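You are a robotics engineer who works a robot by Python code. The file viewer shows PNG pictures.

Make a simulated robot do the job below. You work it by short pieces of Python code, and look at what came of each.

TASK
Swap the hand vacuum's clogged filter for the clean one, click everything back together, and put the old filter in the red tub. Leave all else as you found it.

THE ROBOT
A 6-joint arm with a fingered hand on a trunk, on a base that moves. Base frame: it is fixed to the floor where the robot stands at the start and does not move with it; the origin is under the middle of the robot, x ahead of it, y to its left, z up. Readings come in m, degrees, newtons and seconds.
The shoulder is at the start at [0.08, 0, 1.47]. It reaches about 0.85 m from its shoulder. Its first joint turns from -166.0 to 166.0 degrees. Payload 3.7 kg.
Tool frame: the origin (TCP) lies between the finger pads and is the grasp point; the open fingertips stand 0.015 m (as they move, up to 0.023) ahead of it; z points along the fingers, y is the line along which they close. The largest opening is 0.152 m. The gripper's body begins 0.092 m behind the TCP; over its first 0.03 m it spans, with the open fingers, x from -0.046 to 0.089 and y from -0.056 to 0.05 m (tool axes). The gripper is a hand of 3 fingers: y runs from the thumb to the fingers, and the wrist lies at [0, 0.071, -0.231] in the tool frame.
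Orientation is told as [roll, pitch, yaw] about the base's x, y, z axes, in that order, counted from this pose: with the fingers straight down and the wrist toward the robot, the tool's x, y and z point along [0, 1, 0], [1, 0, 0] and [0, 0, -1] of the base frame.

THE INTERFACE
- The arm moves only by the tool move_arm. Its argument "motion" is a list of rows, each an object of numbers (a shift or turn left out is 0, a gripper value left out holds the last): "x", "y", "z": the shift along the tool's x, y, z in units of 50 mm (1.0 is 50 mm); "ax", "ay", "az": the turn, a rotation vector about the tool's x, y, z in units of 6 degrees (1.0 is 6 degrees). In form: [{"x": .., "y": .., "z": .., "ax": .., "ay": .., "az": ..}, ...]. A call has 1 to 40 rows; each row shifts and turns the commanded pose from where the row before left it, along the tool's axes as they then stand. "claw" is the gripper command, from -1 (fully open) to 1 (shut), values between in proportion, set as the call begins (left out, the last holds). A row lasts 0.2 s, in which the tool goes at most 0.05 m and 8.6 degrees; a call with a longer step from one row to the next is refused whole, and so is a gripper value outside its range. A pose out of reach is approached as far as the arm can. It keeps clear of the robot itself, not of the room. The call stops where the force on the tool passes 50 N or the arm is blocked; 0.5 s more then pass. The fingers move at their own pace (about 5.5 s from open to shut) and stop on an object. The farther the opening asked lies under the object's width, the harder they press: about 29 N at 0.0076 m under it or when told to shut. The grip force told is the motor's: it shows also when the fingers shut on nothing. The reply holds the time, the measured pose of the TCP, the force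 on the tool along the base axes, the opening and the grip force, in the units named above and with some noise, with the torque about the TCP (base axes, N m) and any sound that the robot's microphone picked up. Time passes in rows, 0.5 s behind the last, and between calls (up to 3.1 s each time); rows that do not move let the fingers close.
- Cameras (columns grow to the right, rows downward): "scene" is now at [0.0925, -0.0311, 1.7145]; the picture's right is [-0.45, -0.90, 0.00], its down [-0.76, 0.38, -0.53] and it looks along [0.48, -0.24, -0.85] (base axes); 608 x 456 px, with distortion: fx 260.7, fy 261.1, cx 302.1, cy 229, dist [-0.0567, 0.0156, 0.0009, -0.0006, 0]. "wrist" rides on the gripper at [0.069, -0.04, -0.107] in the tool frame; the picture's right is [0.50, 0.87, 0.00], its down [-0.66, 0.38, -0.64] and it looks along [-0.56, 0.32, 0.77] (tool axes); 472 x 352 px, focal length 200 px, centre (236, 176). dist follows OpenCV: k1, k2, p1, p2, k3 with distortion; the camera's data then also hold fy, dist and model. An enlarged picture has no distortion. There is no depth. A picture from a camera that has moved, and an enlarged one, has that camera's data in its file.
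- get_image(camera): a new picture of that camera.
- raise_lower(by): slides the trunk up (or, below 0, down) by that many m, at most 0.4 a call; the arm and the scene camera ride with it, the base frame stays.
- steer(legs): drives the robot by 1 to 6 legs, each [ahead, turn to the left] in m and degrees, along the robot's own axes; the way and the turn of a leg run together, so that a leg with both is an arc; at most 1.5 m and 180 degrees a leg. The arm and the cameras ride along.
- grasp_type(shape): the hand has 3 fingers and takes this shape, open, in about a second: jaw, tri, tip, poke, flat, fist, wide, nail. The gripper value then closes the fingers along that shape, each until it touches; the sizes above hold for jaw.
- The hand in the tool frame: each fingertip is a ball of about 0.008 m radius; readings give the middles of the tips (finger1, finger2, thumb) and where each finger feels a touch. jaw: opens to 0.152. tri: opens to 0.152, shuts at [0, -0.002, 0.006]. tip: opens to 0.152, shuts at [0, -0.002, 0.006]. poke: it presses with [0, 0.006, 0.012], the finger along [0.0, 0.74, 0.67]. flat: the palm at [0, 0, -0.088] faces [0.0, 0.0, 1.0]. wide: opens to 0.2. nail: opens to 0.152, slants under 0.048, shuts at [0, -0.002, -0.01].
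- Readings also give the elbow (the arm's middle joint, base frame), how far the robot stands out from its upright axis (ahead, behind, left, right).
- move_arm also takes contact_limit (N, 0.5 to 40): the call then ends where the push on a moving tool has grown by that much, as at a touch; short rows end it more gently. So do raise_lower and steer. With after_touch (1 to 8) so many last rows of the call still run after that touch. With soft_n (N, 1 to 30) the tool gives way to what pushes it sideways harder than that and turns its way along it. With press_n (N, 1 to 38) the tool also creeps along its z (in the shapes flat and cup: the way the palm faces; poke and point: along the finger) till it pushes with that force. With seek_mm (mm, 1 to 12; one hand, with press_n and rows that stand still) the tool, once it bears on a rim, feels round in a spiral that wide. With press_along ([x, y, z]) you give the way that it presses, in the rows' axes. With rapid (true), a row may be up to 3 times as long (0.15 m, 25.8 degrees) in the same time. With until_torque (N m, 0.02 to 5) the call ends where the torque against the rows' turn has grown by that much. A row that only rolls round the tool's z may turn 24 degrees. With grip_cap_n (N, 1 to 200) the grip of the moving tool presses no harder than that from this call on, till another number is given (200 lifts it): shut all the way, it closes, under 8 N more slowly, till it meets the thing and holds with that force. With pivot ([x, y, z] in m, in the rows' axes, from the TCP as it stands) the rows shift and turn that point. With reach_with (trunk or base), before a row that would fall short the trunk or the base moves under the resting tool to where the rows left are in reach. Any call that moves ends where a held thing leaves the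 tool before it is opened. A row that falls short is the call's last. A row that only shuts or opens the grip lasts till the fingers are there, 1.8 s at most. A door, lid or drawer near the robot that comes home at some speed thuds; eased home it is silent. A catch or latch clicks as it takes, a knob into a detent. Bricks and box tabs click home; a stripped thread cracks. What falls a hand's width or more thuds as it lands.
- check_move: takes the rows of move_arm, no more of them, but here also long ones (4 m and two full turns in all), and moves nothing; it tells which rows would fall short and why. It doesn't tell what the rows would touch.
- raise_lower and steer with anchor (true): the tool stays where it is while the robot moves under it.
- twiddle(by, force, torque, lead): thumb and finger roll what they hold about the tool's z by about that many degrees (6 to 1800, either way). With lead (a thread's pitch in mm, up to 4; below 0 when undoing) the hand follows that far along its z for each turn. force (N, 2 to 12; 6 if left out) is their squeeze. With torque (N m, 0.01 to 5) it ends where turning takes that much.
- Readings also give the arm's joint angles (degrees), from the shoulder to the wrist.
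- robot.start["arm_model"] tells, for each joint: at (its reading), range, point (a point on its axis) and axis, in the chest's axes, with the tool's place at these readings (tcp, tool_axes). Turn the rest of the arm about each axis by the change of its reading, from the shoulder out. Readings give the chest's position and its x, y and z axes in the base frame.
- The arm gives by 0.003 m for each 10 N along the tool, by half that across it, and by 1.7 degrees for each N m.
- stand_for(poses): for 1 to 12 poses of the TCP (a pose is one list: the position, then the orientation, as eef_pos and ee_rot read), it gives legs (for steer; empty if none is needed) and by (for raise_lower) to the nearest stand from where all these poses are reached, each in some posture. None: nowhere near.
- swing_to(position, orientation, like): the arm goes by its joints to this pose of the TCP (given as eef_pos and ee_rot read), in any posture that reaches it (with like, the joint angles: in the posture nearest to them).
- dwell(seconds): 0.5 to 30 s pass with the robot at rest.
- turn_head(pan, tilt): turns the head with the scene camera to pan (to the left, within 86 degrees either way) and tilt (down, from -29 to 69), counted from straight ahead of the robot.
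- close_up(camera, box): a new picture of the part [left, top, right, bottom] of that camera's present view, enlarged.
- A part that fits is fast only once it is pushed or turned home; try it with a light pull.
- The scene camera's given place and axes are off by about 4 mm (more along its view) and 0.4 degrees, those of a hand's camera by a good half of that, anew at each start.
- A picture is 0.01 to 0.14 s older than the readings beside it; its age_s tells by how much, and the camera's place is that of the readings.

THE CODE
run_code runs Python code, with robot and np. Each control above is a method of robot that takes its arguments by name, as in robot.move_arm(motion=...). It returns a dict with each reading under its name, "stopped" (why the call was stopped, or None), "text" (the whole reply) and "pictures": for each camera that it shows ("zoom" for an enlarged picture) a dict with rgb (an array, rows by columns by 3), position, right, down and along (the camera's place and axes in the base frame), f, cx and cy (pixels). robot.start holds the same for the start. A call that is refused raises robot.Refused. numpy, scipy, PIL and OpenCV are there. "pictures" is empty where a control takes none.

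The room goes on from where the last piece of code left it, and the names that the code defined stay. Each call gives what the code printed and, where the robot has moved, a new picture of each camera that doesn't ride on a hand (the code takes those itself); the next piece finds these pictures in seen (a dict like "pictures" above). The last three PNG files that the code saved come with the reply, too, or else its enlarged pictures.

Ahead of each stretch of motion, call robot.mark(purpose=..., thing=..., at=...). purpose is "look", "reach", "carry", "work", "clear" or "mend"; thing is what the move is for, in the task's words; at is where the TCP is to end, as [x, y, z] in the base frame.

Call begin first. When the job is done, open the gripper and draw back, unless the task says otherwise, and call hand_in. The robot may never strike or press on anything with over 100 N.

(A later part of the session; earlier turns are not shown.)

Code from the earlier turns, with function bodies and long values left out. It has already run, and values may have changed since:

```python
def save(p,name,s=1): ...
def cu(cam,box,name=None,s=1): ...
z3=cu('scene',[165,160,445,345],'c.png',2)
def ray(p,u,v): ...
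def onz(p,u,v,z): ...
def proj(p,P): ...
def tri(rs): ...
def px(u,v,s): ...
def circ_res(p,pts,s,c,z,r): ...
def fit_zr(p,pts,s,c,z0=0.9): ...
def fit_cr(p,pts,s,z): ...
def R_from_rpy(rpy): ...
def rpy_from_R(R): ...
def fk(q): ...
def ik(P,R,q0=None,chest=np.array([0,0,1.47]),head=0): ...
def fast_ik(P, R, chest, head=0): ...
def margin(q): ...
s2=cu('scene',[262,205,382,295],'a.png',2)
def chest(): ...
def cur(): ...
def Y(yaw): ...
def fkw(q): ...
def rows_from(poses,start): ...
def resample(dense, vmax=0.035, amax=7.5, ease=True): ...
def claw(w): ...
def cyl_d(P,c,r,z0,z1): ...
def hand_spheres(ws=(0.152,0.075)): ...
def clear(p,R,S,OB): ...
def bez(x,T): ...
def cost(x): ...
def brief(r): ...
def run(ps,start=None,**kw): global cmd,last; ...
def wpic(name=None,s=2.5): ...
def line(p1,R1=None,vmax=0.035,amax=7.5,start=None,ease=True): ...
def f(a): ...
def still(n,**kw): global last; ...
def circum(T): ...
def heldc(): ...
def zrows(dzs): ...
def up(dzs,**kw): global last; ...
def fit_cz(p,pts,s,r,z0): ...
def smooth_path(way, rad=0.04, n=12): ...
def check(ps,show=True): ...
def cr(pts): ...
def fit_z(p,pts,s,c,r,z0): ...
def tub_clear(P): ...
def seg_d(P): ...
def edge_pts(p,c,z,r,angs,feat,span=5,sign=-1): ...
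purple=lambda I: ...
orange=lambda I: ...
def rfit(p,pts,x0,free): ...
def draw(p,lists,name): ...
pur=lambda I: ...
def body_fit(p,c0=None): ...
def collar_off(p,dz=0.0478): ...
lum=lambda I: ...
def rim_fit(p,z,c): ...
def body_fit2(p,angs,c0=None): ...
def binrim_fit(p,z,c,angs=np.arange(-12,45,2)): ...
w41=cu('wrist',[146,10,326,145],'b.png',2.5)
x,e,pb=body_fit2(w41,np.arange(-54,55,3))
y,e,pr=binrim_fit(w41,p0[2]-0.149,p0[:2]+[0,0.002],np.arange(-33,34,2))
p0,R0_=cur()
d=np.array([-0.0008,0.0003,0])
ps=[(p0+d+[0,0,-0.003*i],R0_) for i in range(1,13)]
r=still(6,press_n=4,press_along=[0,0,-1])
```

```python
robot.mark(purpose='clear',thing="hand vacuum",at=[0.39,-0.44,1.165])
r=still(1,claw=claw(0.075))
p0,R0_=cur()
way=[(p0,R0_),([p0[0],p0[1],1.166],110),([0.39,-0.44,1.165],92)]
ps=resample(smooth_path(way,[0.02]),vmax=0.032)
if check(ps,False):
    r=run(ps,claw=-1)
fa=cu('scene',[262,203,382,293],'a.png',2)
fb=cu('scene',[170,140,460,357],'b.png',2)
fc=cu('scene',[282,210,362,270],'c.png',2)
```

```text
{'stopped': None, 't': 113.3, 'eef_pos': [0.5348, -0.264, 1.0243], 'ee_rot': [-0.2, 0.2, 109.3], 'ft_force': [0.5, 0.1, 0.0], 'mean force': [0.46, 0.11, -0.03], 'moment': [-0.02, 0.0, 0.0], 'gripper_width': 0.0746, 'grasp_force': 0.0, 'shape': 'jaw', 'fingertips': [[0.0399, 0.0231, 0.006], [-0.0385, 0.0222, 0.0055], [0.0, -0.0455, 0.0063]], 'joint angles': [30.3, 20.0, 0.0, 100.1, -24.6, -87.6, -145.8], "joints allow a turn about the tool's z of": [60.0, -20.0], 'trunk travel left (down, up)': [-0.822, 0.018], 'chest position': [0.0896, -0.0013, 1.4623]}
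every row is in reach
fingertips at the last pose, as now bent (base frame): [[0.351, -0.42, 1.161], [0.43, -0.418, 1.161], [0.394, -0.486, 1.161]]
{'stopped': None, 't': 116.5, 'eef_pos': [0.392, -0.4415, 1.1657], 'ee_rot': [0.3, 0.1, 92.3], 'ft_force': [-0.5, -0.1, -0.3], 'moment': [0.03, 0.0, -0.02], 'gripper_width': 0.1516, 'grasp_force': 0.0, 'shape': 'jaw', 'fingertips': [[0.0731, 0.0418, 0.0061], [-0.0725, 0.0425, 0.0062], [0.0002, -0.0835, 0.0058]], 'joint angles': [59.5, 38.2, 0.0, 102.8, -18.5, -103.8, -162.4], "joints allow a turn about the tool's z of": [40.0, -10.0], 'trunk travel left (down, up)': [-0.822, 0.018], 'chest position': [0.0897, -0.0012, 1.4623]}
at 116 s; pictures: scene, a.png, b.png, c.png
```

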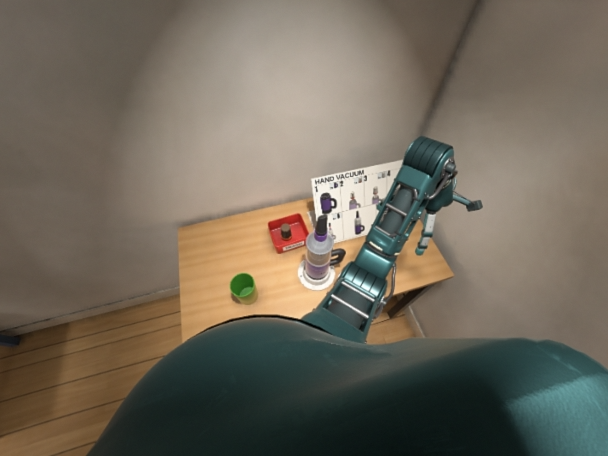

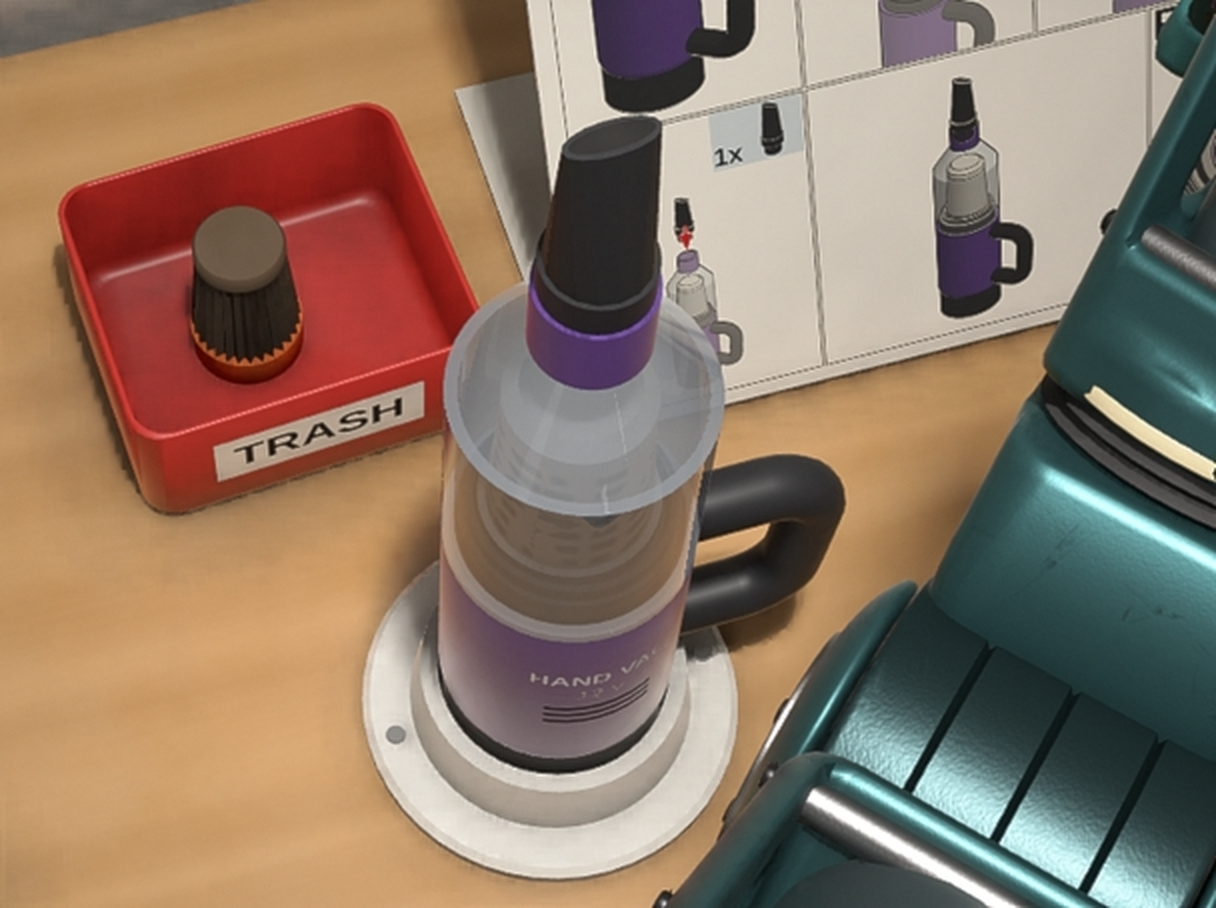

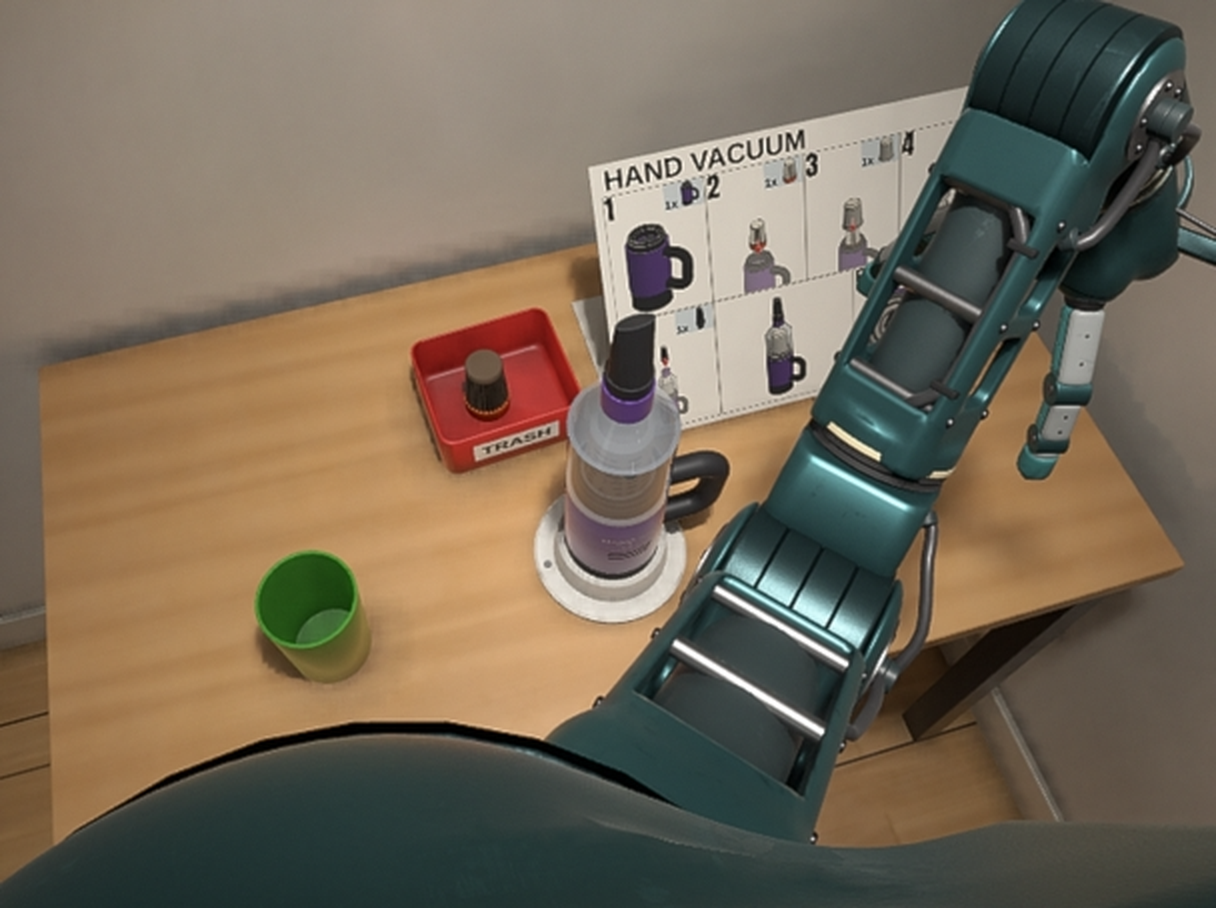

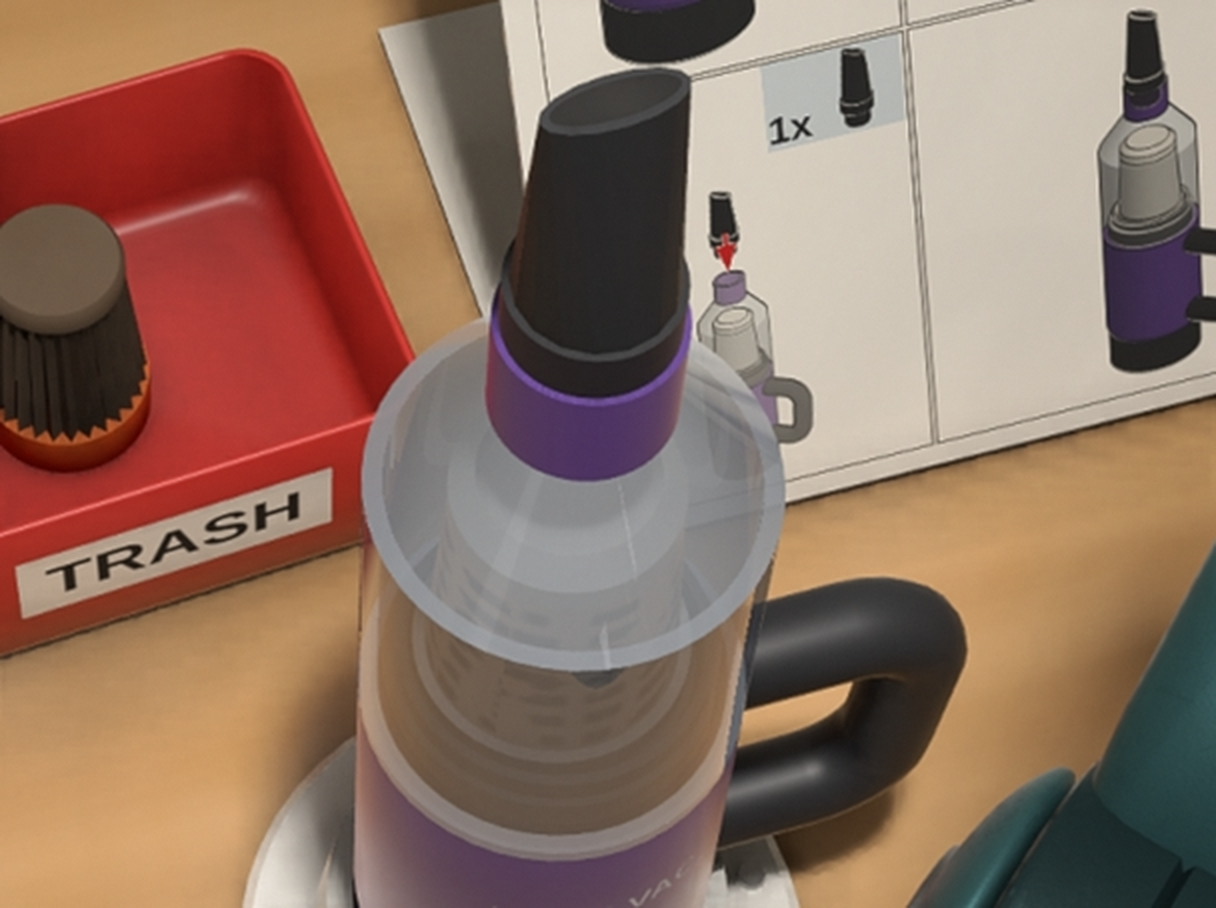

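```python
for nme,p,fl,shd,nz in (('before',s2,[(363,690),(736,690),(555,864),(430,820),(680,818)],[(444,385),(723,390),(583,507)],[(561,148),(660,121)]),('after',fa,[(362,702),(737,702),(555,878),(430,834),(680,832)],[(443,392),(725,397),(583,516)],[(562,152),(662,124)])):
    a,_=fit_cr(p,fl,2,0.723);print(nme,a,'shoulder',fit_zr(p,shd,2,a[:2],0.97)[0],'nozzle top',fit_zr(p,nz,2,a[:2],1.11)[0])
print('cup',fit_cr(z3,[(254,505),(312,456),(357,497),(280,547),(275,470)],2,0.835)[0],fit_cr(fb,[(255,605),(312,550),(360,595),(303,650)],2,0.835)[0])
```

```text
before [ 0.5273 -0.2667  0.0755] shoulder [0.9722 0.0452] nozzle top [1.1107 0.0149]
after [ 0.5277 -0.266   0.0754] shoulder [0.9732 0.0452] nozzle top [1.1122 0.0149]
cup [0.5627 0.0145 0.0443] [0.5628 0.0139 0.0445]
at 116 s; pictures: none, as the robot has not moved
```

Request:
hand_in()

```text
Handed in.
```

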